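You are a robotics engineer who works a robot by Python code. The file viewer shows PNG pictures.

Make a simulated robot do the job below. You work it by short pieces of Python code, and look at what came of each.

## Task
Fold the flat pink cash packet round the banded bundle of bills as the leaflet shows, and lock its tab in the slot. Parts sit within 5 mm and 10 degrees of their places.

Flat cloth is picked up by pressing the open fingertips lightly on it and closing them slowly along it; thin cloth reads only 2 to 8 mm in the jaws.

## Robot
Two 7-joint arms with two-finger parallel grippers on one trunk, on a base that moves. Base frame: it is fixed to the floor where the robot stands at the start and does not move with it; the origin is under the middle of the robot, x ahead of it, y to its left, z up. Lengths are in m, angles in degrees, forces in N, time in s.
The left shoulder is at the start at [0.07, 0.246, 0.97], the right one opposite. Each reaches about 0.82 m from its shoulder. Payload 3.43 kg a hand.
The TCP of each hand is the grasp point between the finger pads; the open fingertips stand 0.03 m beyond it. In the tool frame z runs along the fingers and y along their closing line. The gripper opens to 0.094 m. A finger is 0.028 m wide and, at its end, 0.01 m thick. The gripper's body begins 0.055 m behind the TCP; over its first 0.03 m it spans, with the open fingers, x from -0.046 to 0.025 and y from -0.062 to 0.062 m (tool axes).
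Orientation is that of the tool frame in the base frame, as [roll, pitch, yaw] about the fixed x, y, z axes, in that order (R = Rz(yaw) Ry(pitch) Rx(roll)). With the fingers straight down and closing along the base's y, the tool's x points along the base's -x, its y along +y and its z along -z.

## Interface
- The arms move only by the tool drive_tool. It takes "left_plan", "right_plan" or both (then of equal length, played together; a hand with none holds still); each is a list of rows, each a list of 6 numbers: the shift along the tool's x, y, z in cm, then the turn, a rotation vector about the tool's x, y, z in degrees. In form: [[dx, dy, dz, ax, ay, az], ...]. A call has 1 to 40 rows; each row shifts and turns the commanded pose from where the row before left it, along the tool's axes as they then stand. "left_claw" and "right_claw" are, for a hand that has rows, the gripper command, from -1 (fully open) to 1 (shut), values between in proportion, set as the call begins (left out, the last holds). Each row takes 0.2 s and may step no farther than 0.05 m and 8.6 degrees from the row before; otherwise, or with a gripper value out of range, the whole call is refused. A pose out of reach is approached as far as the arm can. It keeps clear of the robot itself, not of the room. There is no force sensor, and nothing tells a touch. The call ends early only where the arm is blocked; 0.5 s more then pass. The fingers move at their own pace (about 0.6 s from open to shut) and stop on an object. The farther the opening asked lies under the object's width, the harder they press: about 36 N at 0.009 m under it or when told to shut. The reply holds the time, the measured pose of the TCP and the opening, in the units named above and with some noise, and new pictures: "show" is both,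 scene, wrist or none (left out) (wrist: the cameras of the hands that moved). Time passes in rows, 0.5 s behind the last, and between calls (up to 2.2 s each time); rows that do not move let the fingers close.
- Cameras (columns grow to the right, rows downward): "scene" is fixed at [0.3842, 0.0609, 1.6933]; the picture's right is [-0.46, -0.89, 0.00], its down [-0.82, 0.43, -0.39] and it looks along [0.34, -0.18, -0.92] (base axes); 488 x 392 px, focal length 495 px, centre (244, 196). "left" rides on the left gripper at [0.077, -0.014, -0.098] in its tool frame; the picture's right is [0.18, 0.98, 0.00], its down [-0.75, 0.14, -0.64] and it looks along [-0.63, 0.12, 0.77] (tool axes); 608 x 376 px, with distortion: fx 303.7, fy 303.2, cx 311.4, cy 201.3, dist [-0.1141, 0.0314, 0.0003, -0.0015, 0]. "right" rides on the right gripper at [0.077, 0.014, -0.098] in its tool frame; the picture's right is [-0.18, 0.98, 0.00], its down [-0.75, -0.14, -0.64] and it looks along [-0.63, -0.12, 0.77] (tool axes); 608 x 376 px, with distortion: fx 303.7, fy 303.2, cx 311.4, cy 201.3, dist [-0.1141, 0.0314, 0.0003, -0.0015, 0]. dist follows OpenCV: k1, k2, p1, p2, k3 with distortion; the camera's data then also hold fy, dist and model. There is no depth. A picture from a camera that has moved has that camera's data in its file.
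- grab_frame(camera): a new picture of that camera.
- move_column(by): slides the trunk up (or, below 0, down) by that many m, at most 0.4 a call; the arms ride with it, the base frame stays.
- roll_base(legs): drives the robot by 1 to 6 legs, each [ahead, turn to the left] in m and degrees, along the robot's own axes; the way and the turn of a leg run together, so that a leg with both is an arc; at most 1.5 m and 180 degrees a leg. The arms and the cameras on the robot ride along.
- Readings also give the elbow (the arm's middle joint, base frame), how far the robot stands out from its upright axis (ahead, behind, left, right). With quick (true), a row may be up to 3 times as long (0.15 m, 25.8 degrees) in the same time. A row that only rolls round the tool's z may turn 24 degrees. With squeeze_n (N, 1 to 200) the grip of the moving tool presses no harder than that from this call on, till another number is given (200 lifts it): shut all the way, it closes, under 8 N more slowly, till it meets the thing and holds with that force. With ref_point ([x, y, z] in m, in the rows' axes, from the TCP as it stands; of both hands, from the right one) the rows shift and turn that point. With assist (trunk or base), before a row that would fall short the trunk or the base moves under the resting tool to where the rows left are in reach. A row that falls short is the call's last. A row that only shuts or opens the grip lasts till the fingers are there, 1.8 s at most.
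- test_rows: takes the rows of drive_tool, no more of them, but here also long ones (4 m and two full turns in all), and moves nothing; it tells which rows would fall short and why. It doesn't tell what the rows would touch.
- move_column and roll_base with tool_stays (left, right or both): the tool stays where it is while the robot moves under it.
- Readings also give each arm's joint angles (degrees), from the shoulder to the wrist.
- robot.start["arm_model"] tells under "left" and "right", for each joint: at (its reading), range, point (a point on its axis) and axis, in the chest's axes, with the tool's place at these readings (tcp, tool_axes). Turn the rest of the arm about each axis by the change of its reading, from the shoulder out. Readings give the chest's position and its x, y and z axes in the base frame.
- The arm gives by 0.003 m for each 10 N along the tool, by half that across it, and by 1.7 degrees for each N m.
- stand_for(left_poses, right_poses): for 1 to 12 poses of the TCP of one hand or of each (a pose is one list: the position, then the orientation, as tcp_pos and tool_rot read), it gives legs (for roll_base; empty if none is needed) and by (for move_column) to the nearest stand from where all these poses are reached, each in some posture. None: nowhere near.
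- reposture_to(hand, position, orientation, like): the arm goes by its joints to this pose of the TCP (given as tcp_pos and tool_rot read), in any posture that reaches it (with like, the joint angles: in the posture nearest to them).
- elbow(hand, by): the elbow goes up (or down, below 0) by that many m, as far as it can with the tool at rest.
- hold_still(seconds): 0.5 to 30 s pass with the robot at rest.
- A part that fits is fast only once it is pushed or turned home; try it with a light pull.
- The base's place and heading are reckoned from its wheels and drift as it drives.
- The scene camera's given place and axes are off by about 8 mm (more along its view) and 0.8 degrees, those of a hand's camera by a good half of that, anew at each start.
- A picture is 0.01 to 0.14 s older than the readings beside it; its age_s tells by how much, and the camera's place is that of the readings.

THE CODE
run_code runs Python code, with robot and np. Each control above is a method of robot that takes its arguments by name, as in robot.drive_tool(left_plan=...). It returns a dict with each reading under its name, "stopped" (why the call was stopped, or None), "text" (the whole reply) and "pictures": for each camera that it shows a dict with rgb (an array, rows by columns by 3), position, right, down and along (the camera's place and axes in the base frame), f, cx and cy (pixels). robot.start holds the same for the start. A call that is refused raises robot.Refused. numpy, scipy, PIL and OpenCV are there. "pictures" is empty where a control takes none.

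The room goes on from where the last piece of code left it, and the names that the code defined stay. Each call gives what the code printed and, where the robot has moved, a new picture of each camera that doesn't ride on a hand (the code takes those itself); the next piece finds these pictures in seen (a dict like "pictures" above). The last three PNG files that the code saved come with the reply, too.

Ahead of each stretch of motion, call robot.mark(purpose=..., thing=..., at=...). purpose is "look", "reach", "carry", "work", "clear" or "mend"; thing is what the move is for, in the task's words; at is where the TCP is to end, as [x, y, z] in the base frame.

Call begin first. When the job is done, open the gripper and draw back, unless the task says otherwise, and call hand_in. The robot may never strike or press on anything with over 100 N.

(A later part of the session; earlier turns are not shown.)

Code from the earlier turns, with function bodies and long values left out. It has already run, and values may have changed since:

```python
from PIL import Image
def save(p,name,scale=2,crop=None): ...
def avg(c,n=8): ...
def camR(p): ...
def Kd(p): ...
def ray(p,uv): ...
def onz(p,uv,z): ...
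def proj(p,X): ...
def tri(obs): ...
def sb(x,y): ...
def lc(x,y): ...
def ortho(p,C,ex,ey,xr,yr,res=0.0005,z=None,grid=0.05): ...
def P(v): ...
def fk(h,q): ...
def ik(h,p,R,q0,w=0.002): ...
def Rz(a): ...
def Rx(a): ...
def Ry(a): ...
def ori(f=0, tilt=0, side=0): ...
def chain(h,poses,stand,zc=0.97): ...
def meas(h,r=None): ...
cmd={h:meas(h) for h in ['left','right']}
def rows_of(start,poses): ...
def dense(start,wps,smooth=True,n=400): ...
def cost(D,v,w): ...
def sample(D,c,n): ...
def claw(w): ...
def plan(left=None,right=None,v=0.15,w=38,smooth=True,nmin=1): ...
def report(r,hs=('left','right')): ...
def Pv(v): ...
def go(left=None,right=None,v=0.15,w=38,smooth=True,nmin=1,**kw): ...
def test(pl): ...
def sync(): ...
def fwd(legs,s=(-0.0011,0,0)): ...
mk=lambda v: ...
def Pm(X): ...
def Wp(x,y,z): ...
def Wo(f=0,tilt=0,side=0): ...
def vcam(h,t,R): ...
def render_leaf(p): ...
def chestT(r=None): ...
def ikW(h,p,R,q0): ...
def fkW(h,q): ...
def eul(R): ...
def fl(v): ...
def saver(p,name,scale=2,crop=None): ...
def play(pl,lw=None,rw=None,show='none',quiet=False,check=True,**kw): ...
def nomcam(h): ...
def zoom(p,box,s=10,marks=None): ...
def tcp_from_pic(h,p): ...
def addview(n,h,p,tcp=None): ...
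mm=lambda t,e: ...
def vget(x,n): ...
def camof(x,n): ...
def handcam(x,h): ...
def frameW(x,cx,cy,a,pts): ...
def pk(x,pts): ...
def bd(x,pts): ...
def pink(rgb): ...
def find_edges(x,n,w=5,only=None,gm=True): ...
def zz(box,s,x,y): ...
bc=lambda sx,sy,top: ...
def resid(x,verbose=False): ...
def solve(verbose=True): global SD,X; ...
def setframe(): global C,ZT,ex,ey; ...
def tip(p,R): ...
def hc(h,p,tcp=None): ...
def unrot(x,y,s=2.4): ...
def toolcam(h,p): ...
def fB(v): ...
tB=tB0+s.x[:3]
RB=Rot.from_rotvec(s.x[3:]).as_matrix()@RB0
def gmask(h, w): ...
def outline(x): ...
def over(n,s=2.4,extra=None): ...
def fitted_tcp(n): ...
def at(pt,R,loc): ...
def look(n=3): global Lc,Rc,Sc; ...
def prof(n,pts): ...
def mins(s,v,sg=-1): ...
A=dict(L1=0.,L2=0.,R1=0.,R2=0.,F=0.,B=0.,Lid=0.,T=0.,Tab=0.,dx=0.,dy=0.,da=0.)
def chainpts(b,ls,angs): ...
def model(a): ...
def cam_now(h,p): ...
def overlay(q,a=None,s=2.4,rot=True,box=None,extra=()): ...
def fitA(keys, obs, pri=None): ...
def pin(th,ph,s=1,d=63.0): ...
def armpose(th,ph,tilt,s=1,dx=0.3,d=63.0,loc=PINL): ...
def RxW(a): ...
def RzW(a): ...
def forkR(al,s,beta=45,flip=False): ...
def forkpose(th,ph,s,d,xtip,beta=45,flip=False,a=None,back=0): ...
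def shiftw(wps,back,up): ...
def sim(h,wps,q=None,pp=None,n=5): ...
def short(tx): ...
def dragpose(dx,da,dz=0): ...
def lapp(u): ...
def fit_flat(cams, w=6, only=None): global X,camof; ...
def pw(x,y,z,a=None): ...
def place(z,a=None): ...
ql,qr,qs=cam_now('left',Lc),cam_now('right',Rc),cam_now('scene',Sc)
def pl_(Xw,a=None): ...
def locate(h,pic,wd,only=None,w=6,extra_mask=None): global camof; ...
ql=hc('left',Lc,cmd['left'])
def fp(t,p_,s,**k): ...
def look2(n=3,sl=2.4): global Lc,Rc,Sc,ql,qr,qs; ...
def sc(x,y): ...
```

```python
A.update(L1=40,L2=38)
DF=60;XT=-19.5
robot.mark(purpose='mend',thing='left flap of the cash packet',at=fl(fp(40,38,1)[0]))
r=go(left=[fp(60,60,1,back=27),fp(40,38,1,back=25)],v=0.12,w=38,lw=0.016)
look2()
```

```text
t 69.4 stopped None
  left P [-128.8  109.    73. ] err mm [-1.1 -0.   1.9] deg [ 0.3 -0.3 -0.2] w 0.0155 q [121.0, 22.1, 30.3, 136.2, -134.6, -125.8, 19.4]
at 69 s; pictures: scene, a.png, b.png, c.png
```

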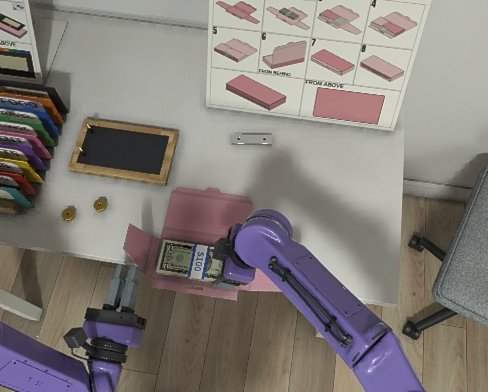

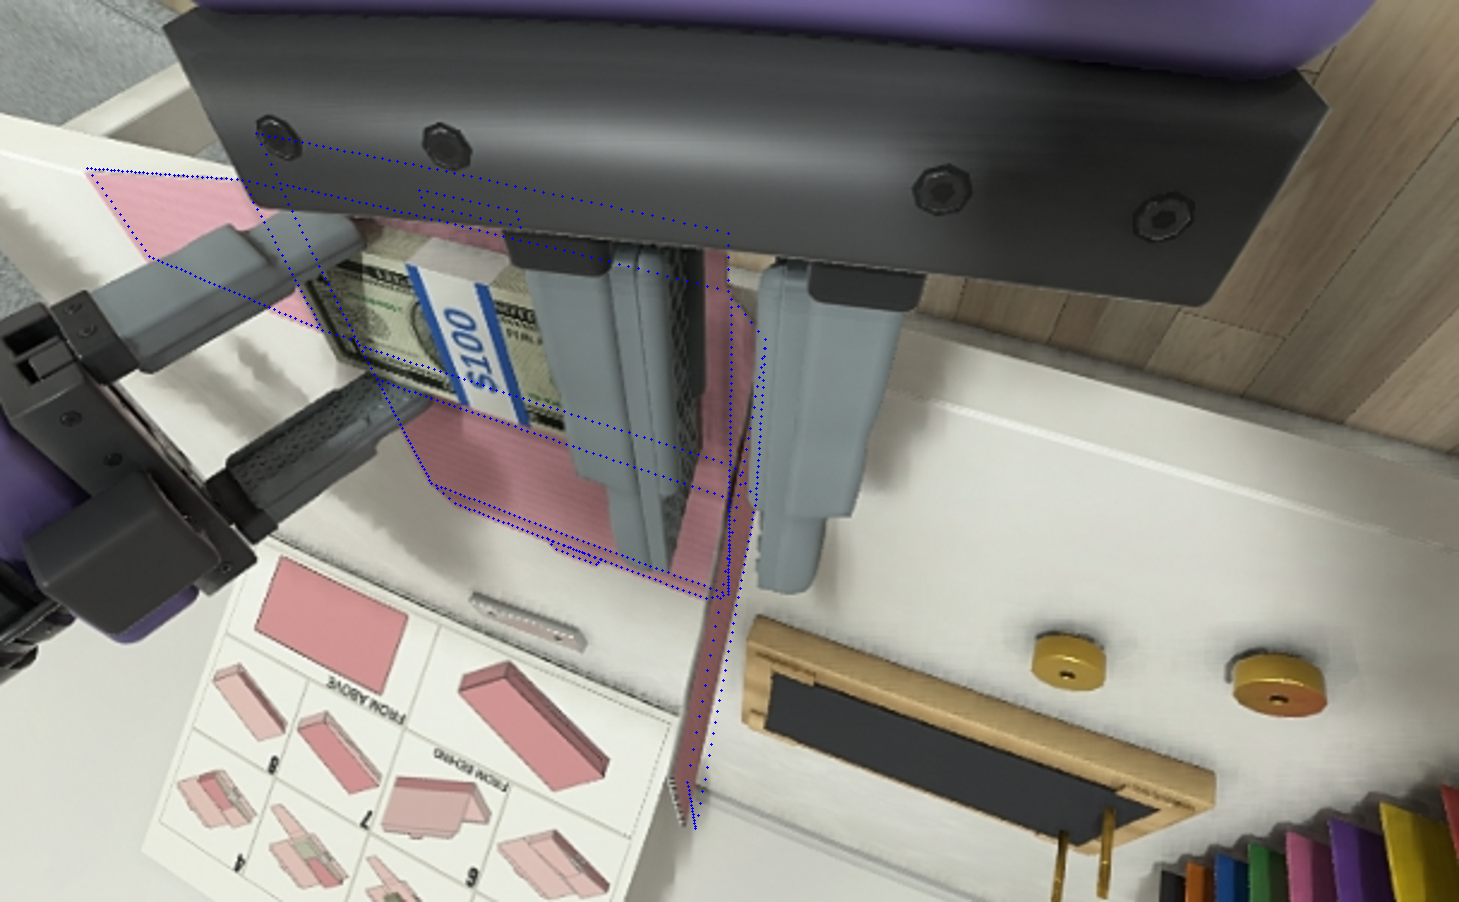

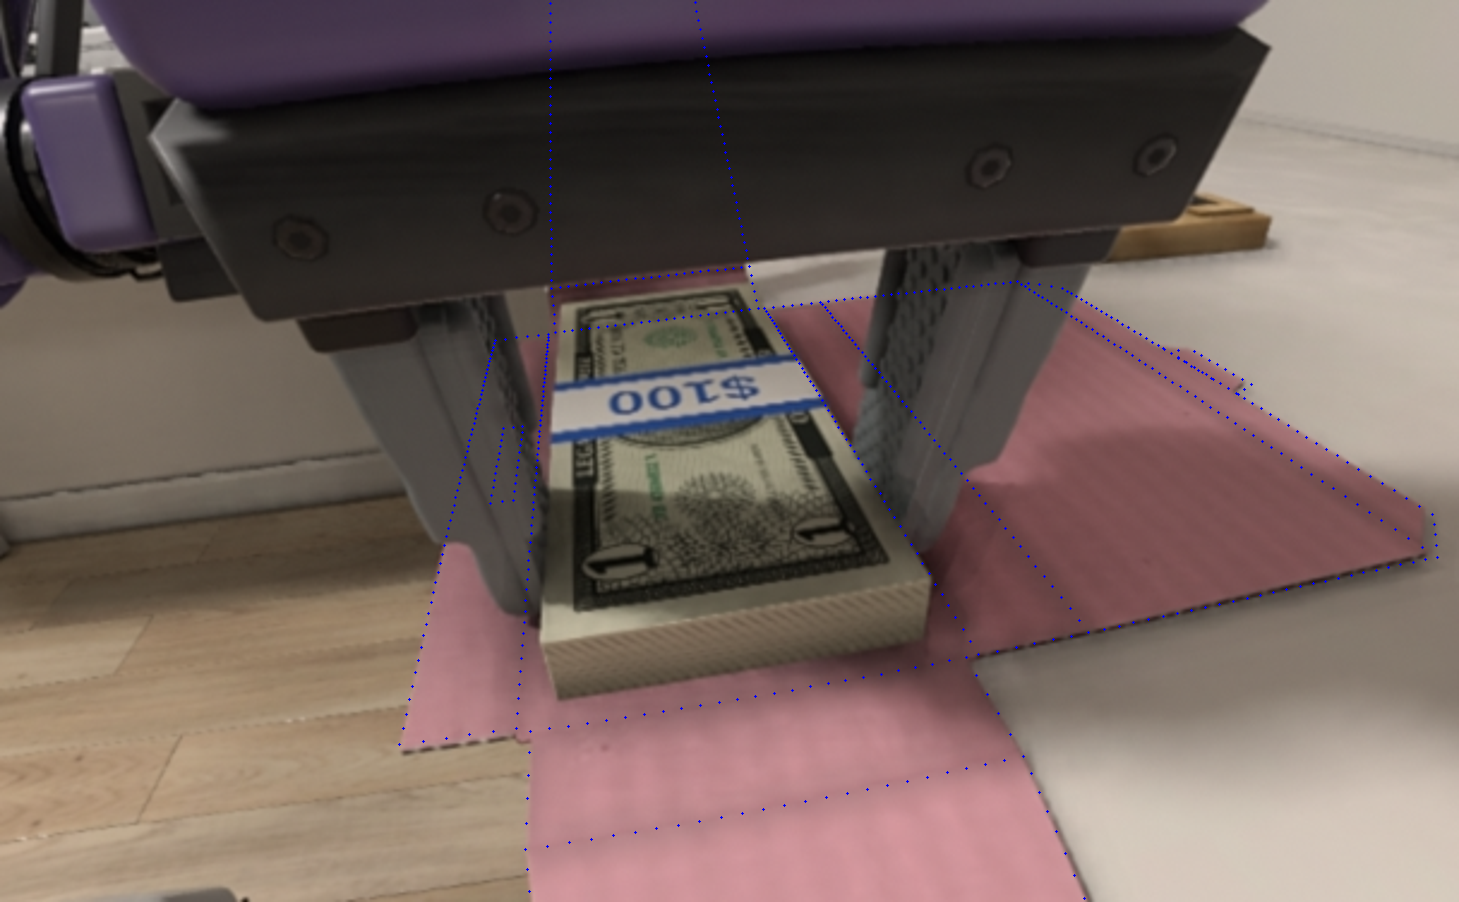

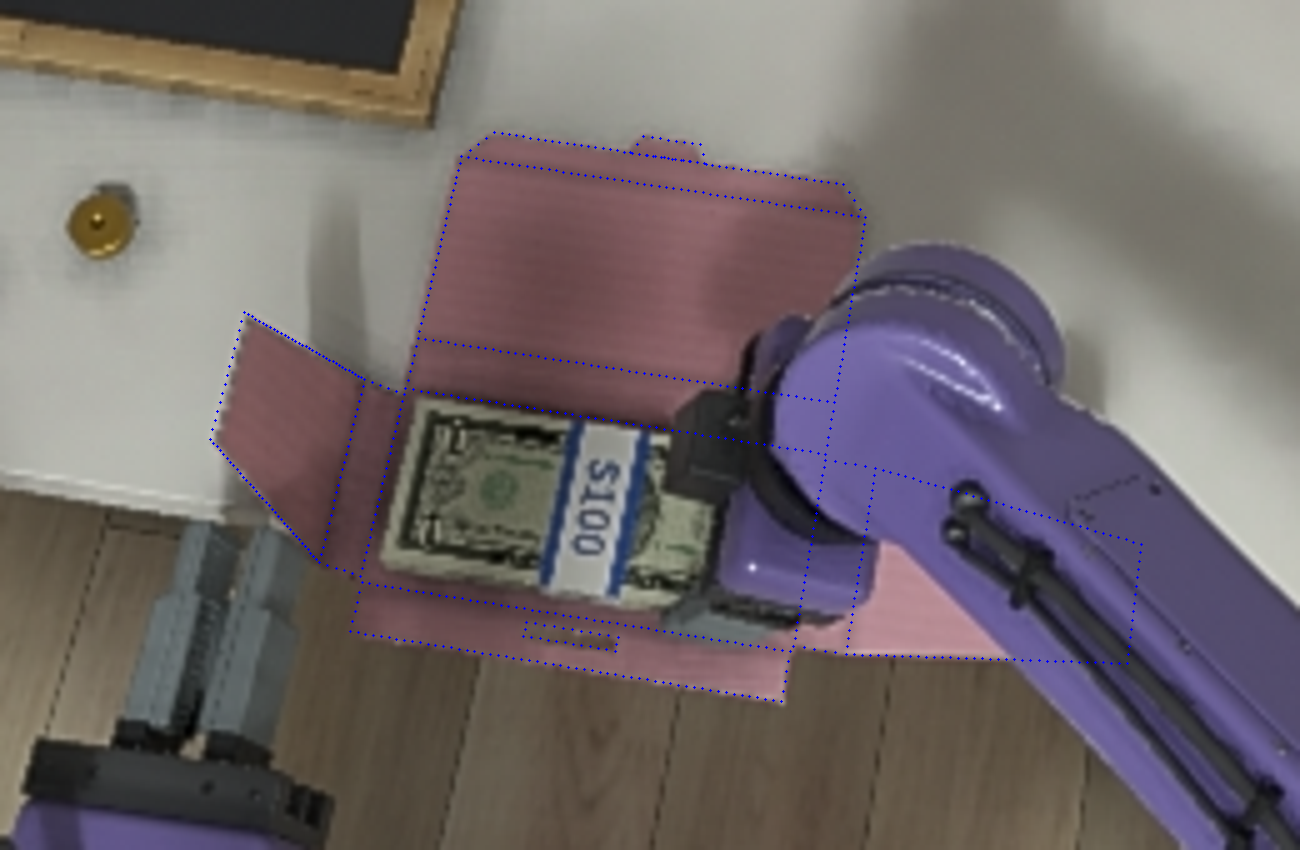

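```python
r=go(left=[fp(40,38.5,1,back=12),fp(40,38.5,1)],v=0.05,lw=0.008,squeeze_n=200,quiet=True)
r=go(left=[cmd['left']],lw=0.0,squeeze_n=8,quiet=True)
def sweep(a,b,s,n=12): return [fp(a[0]+(b[0]-a[0])*u,a[1]+(b[1]-a[1])*u,s) for u in np.linspace(0,1,n+1)[1:]]
robot.mark(purpose='work',thing='left flap of the cash packet',at=fl(fp(32,125,1)[0]))
r=go(left=sweep((40,38.5),(35,106),1),v=0.08,w=34,smooth=False)
A.update(L1=35,L2=106);look2()
```

```text
t 74.0 stopped None
  left P [-100.4   51.7   47.4] err mm [ 0.8  0.1 -1.4] deg [ 0.1 -0.3  0. ] w 0.0009 q [124.6, -5.8, 28.0, 123.8, -117.5, -117.3, -30.9]
at 74 s; pictures: scene, a.png, b.png, c.png
```

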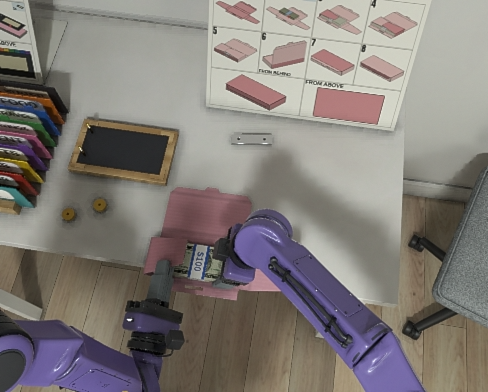

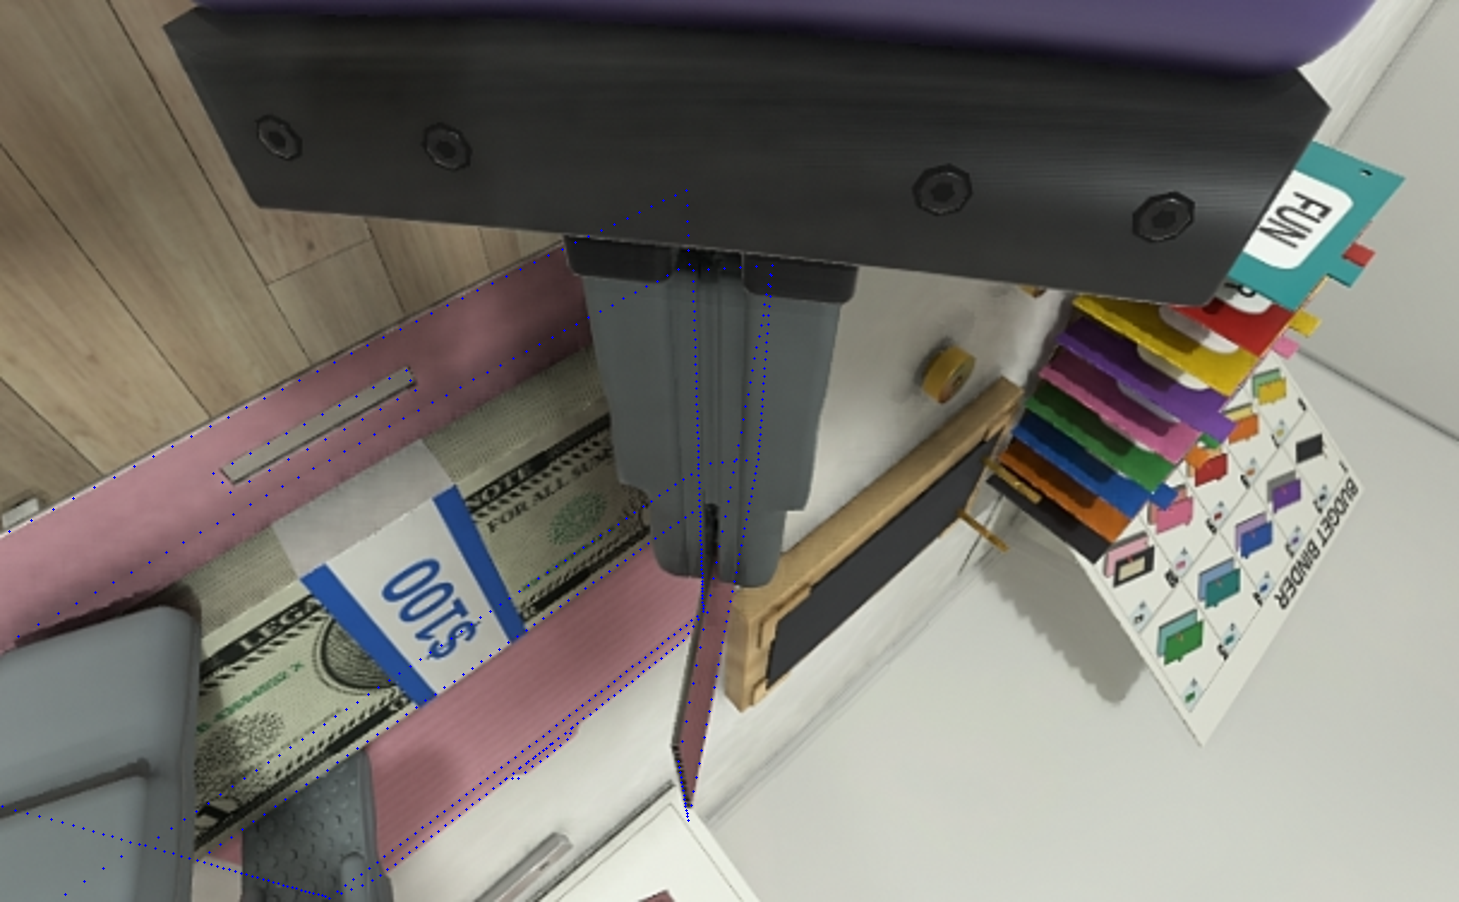

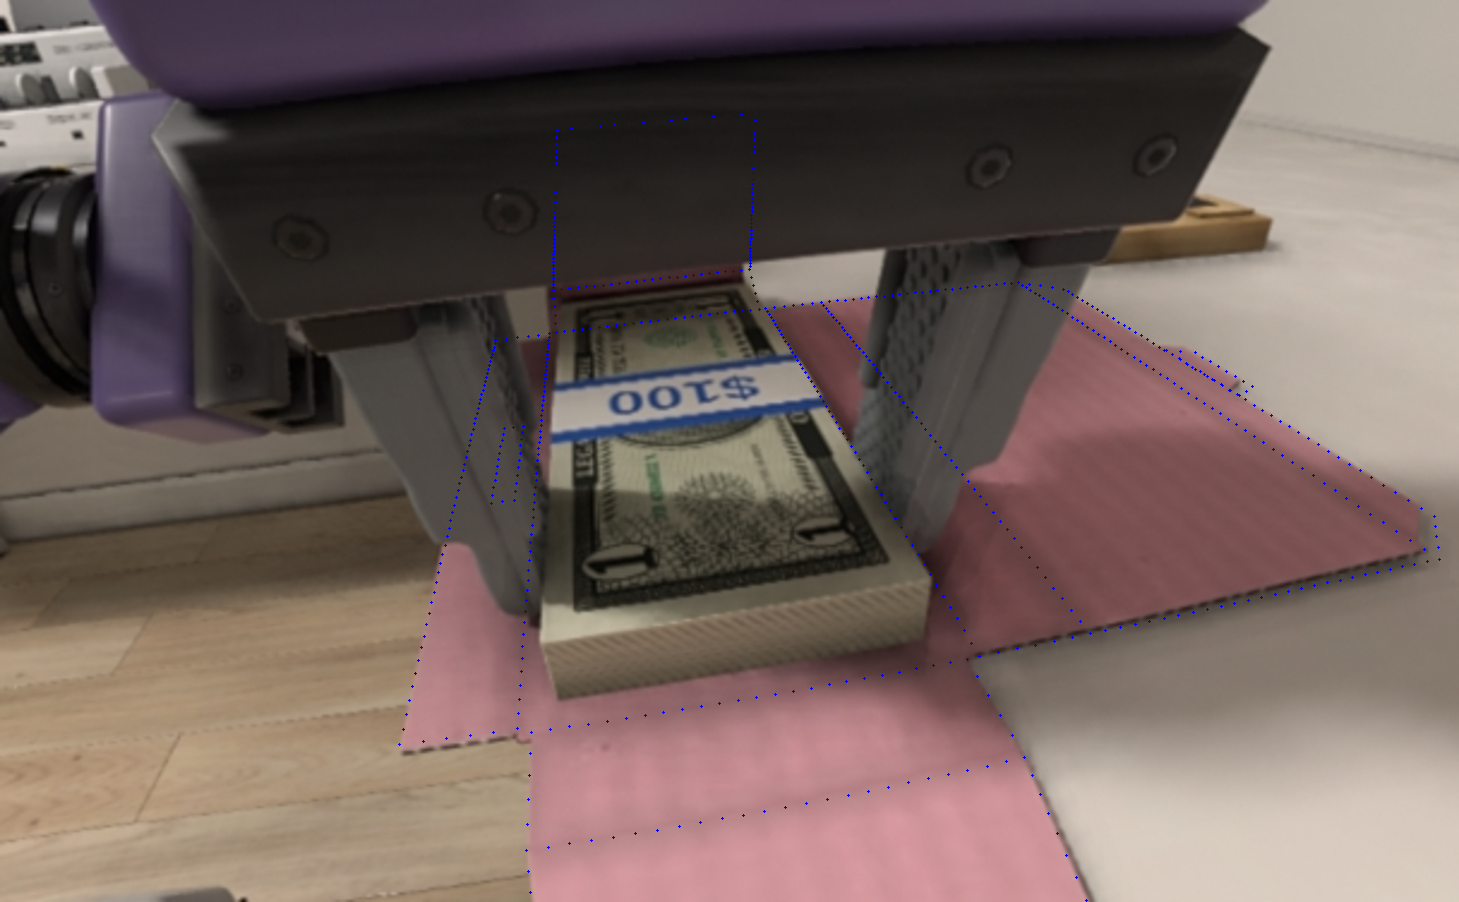

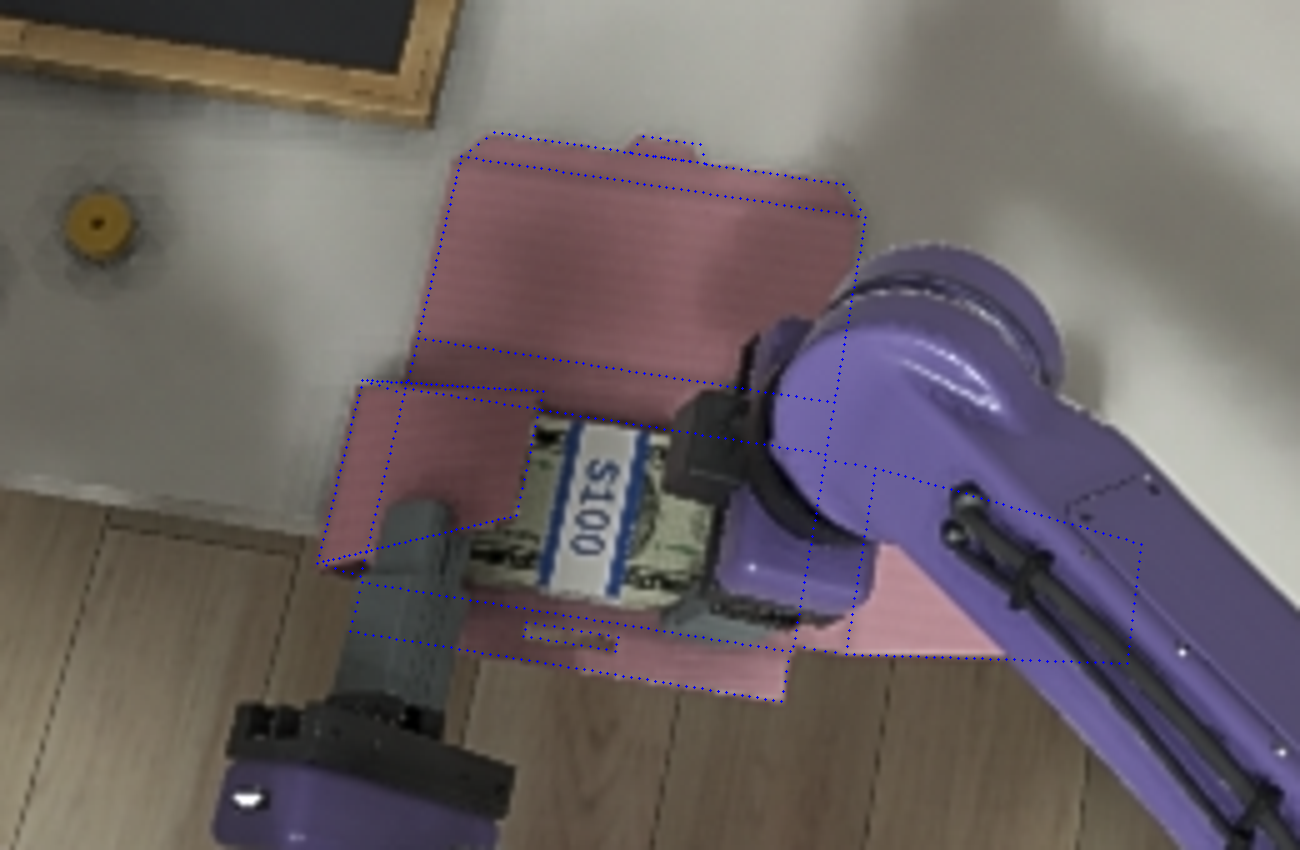

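```python
r=go(left=sweep((35,106),(32,127),1,5),v=0.08,w=34,smooth=False,quiet=True)
A.update(L1=32,L2=127);look2(2)
Image.fromarray(np.hstack([overlay(qs,s=5,rot=False,box=(130,200,250,320)),overlay(qr,s=4,box=(200,170,400,320))])).save('d.png')
r=go(left=sweep((32,127),(114,47),1,16),v=0.03,w=34,smooth=False)
A.update(L1=114,L2=47);look2()
im=Image.open('d.png');im.save('b.png')
```

```text
t 77.0 stopped None
  left P [-99.6  19.2  37.8] err mm [0.8 0.4 0.9] deg [0.1 0.  0.3] w 0.0009 q [120.7, -8.2, 31.6, 118.7, -114.7, -118.6, -53.6]
at 77 s; pictures: scene, a.png, c.png, b.png
```

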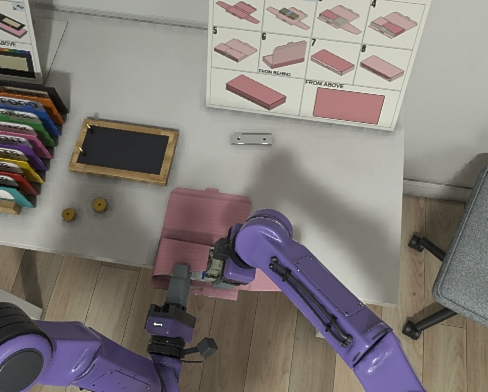

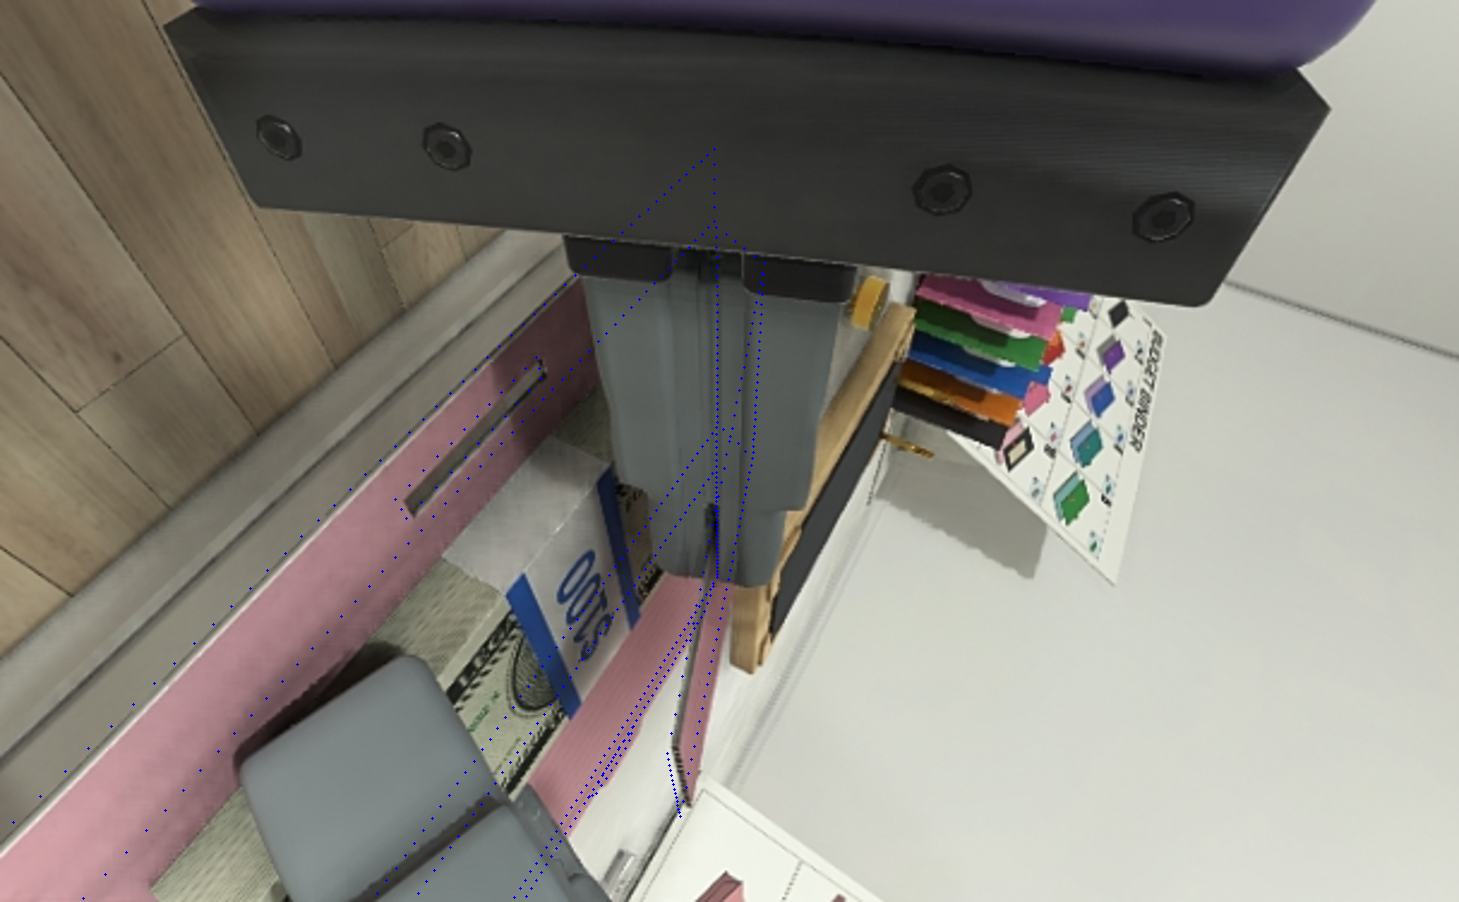

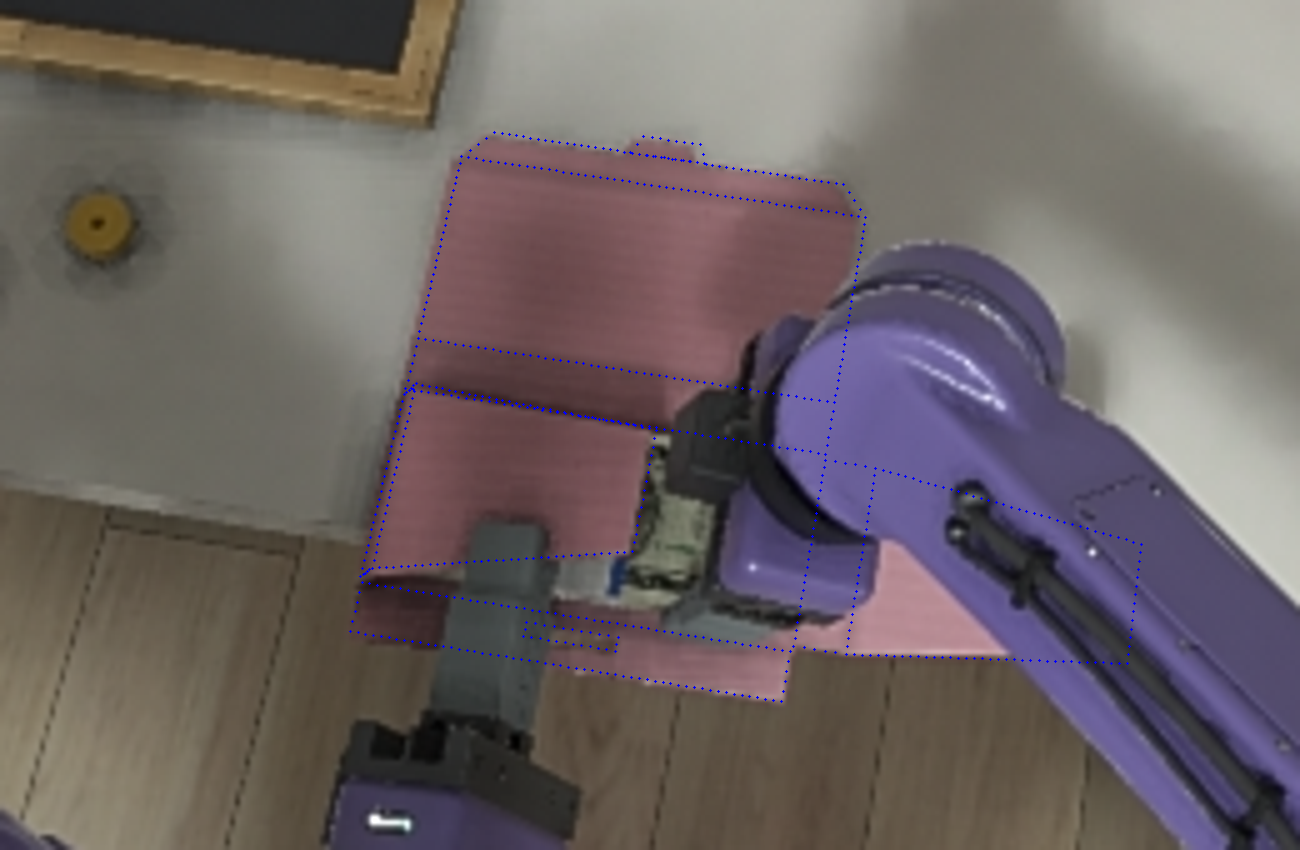

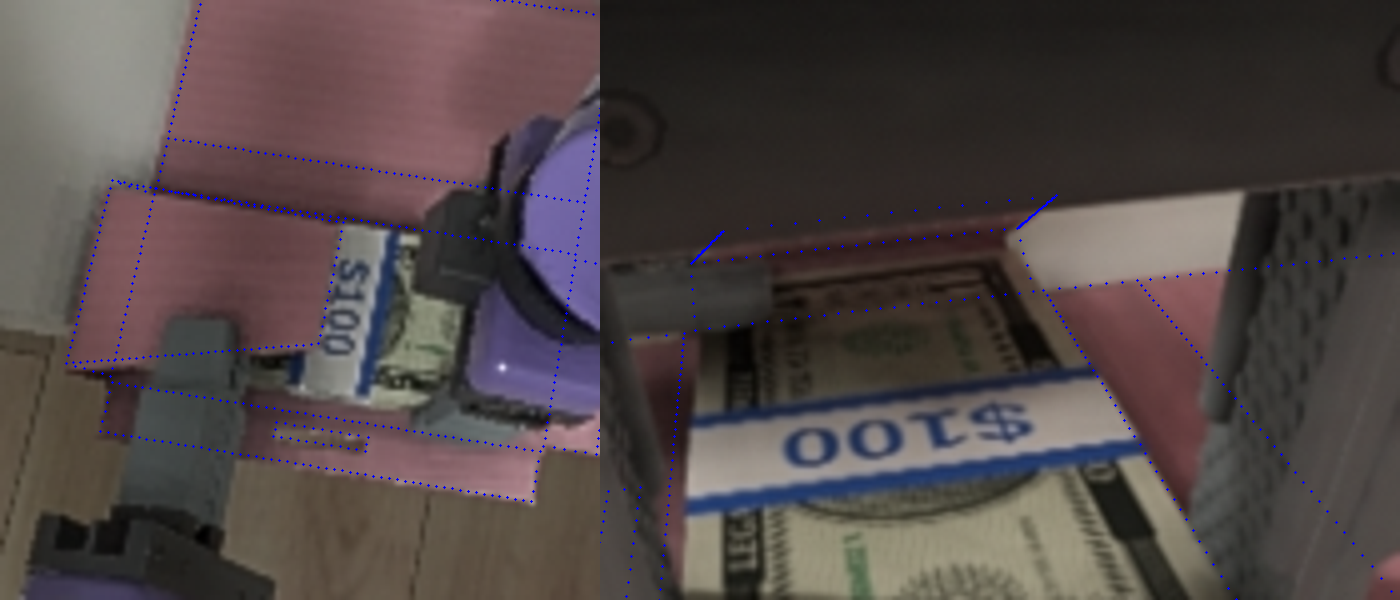

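```python
r=go(left=sweep((114,47),(78,80),1,8),v=0.03,w=34,smooth=False,quiet=True)
robot.mark(purpose='clear',thing='left flap of the cash packet',at=fl(fp(78,80,1,back=24)[0]))
r=go(left=[fp(78,80,1,back=1),fp(78,80,1,back=24)],v=0.04,lw=0.009,smooth=False)
A.update(L1=72,L2=80);look2()
```

```text
t 79.6 stopped None
  left P [-125.4   29.8   39.9] err mm [-0.7 -0.8 -1.1] deg [ 0.1 -0.4  0. ] w 0.0096 q [121.4, -6.7, 32.2, 124.3, -111.3, -125.5, -45.6]
at 80 s; pictures: scene, a.png, b.png, c.png
```

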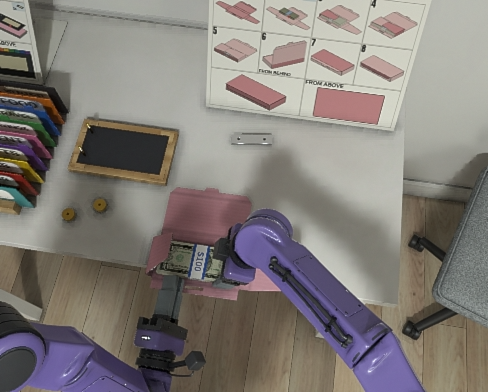

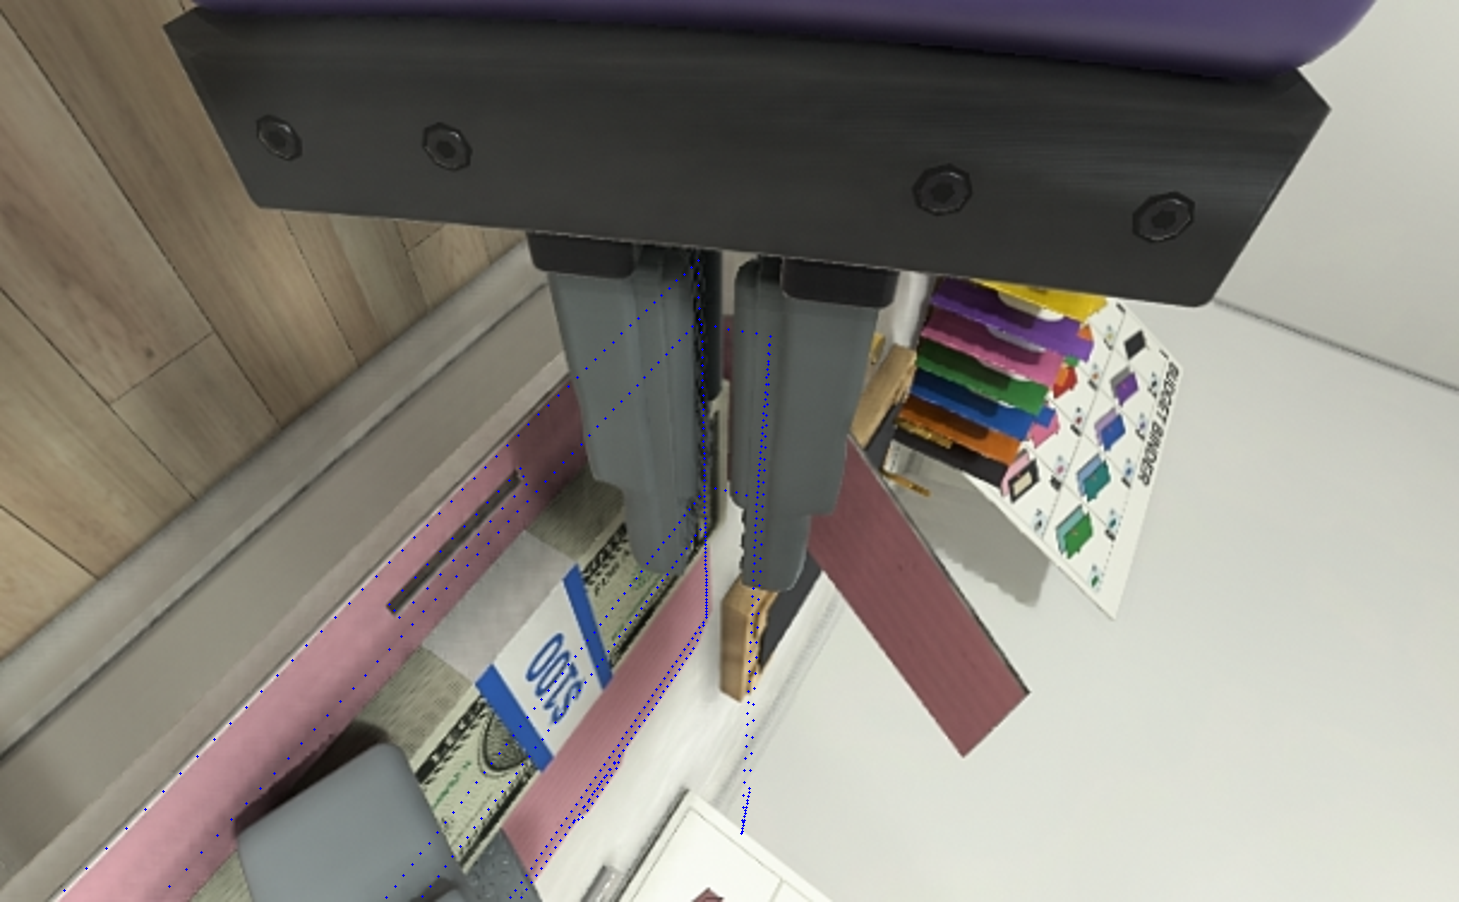

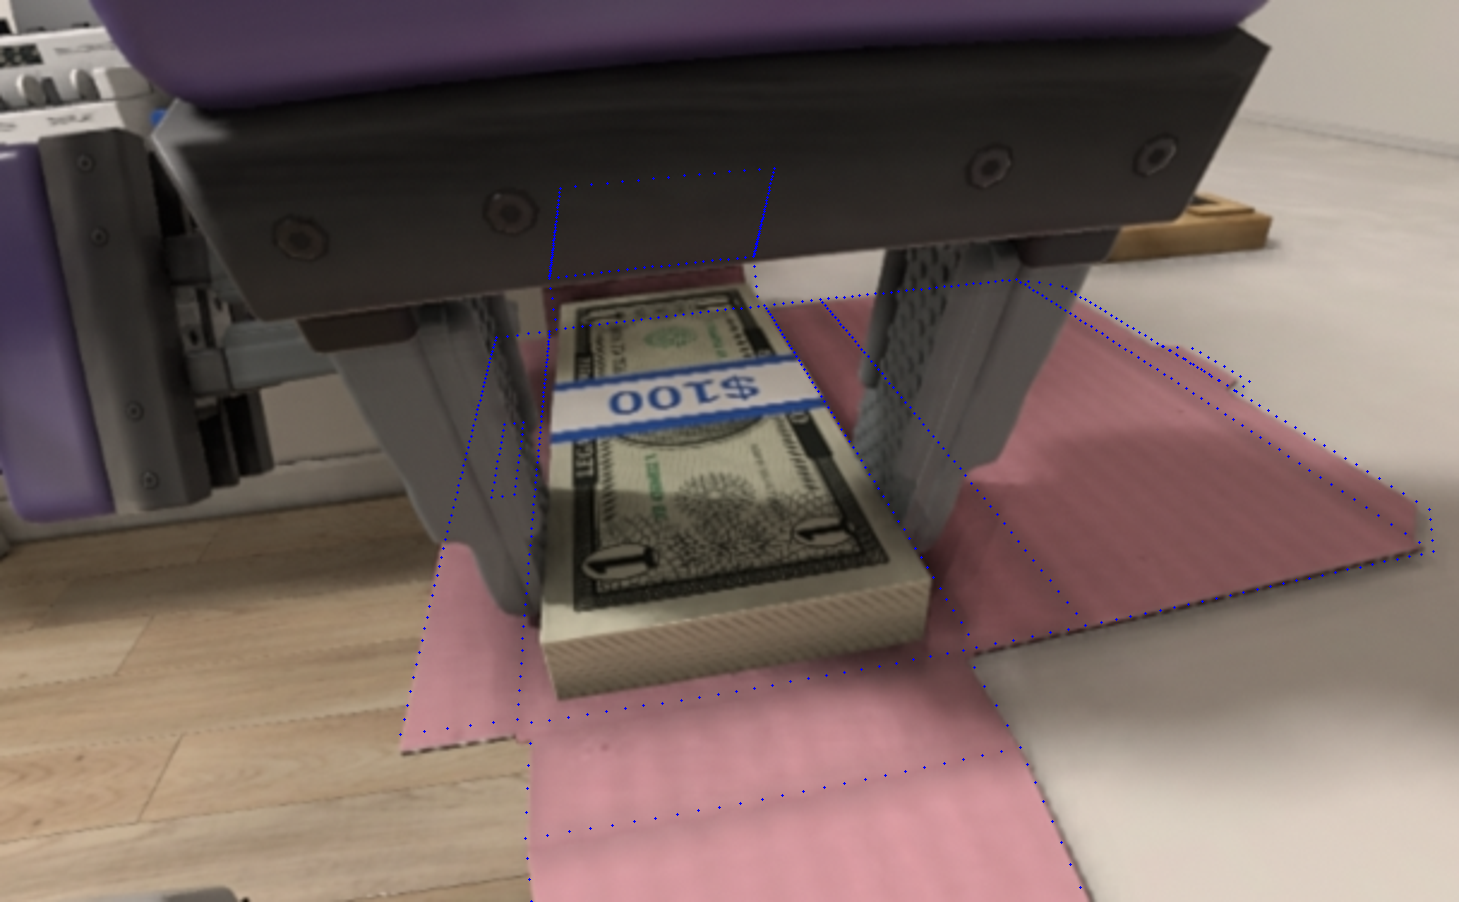

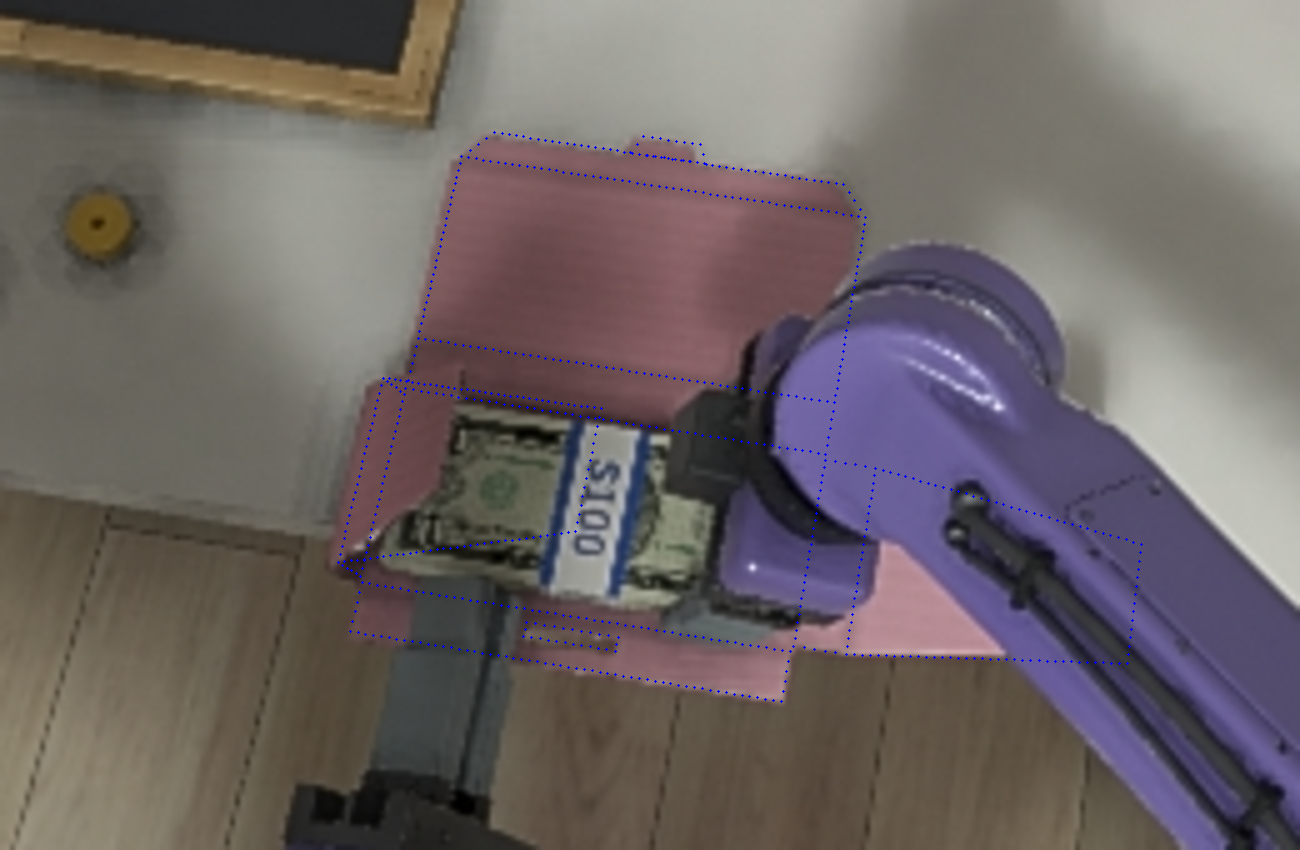

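```python
FLAT=[0,6,7,8,9,10,11,12,13,14,15,16,17,18,19,20,21]
A.update(zip(['dx','dy','da'],map(float,fit_flat([('scene',qs,0)],only=FLAT))))
A.update(L1=55,L2=62)
fitA(['L1','L2'],[(ql,'L2f',unrot(1029,691)),(ql,'L2b',unrot(963,757)),(qs,'L2b',sc(463,372)),(qs,'L2f',sc(435,497)),(qs,'L1b',sc(370,382)),(qs,'L1f',sc(328,567))])
TR=locate('right',Rc,0.065,only=FLAT,extra_mask=[(215,80),(390,80),(390,270),(215,270)]);print('bundle',pl_(TR[0]+TR[1]@tB).round(1),np.degrees(np.arcsin(Pv(TR[1]@RB[:,0])[0]))+A['da'])
look2()
```

```text
[('scene', 121)] [-51.32  -0.22   2.22] med 0.14
{'L1': (54.3, 1.2), 'L2': (67.0, 1.2)} [ 0.5 -0.5 -0.6  0.9  0.9 -2.4  1.  -1.9 -0.6  0.2 -0.8  0.1]
right 78 med 0.12 seen [  0.  -58.8  36.7] cmd [  0.5 -58.7  34.9] read [ -0.6 -60.5  35.8] rot-cmd [ 0.19 -0.04 -0.3 ]
bundle [ 1.  -0.9 -0.7] 1.243743154419978
at 80 s; pictures: a.png, b.png, c.png
```

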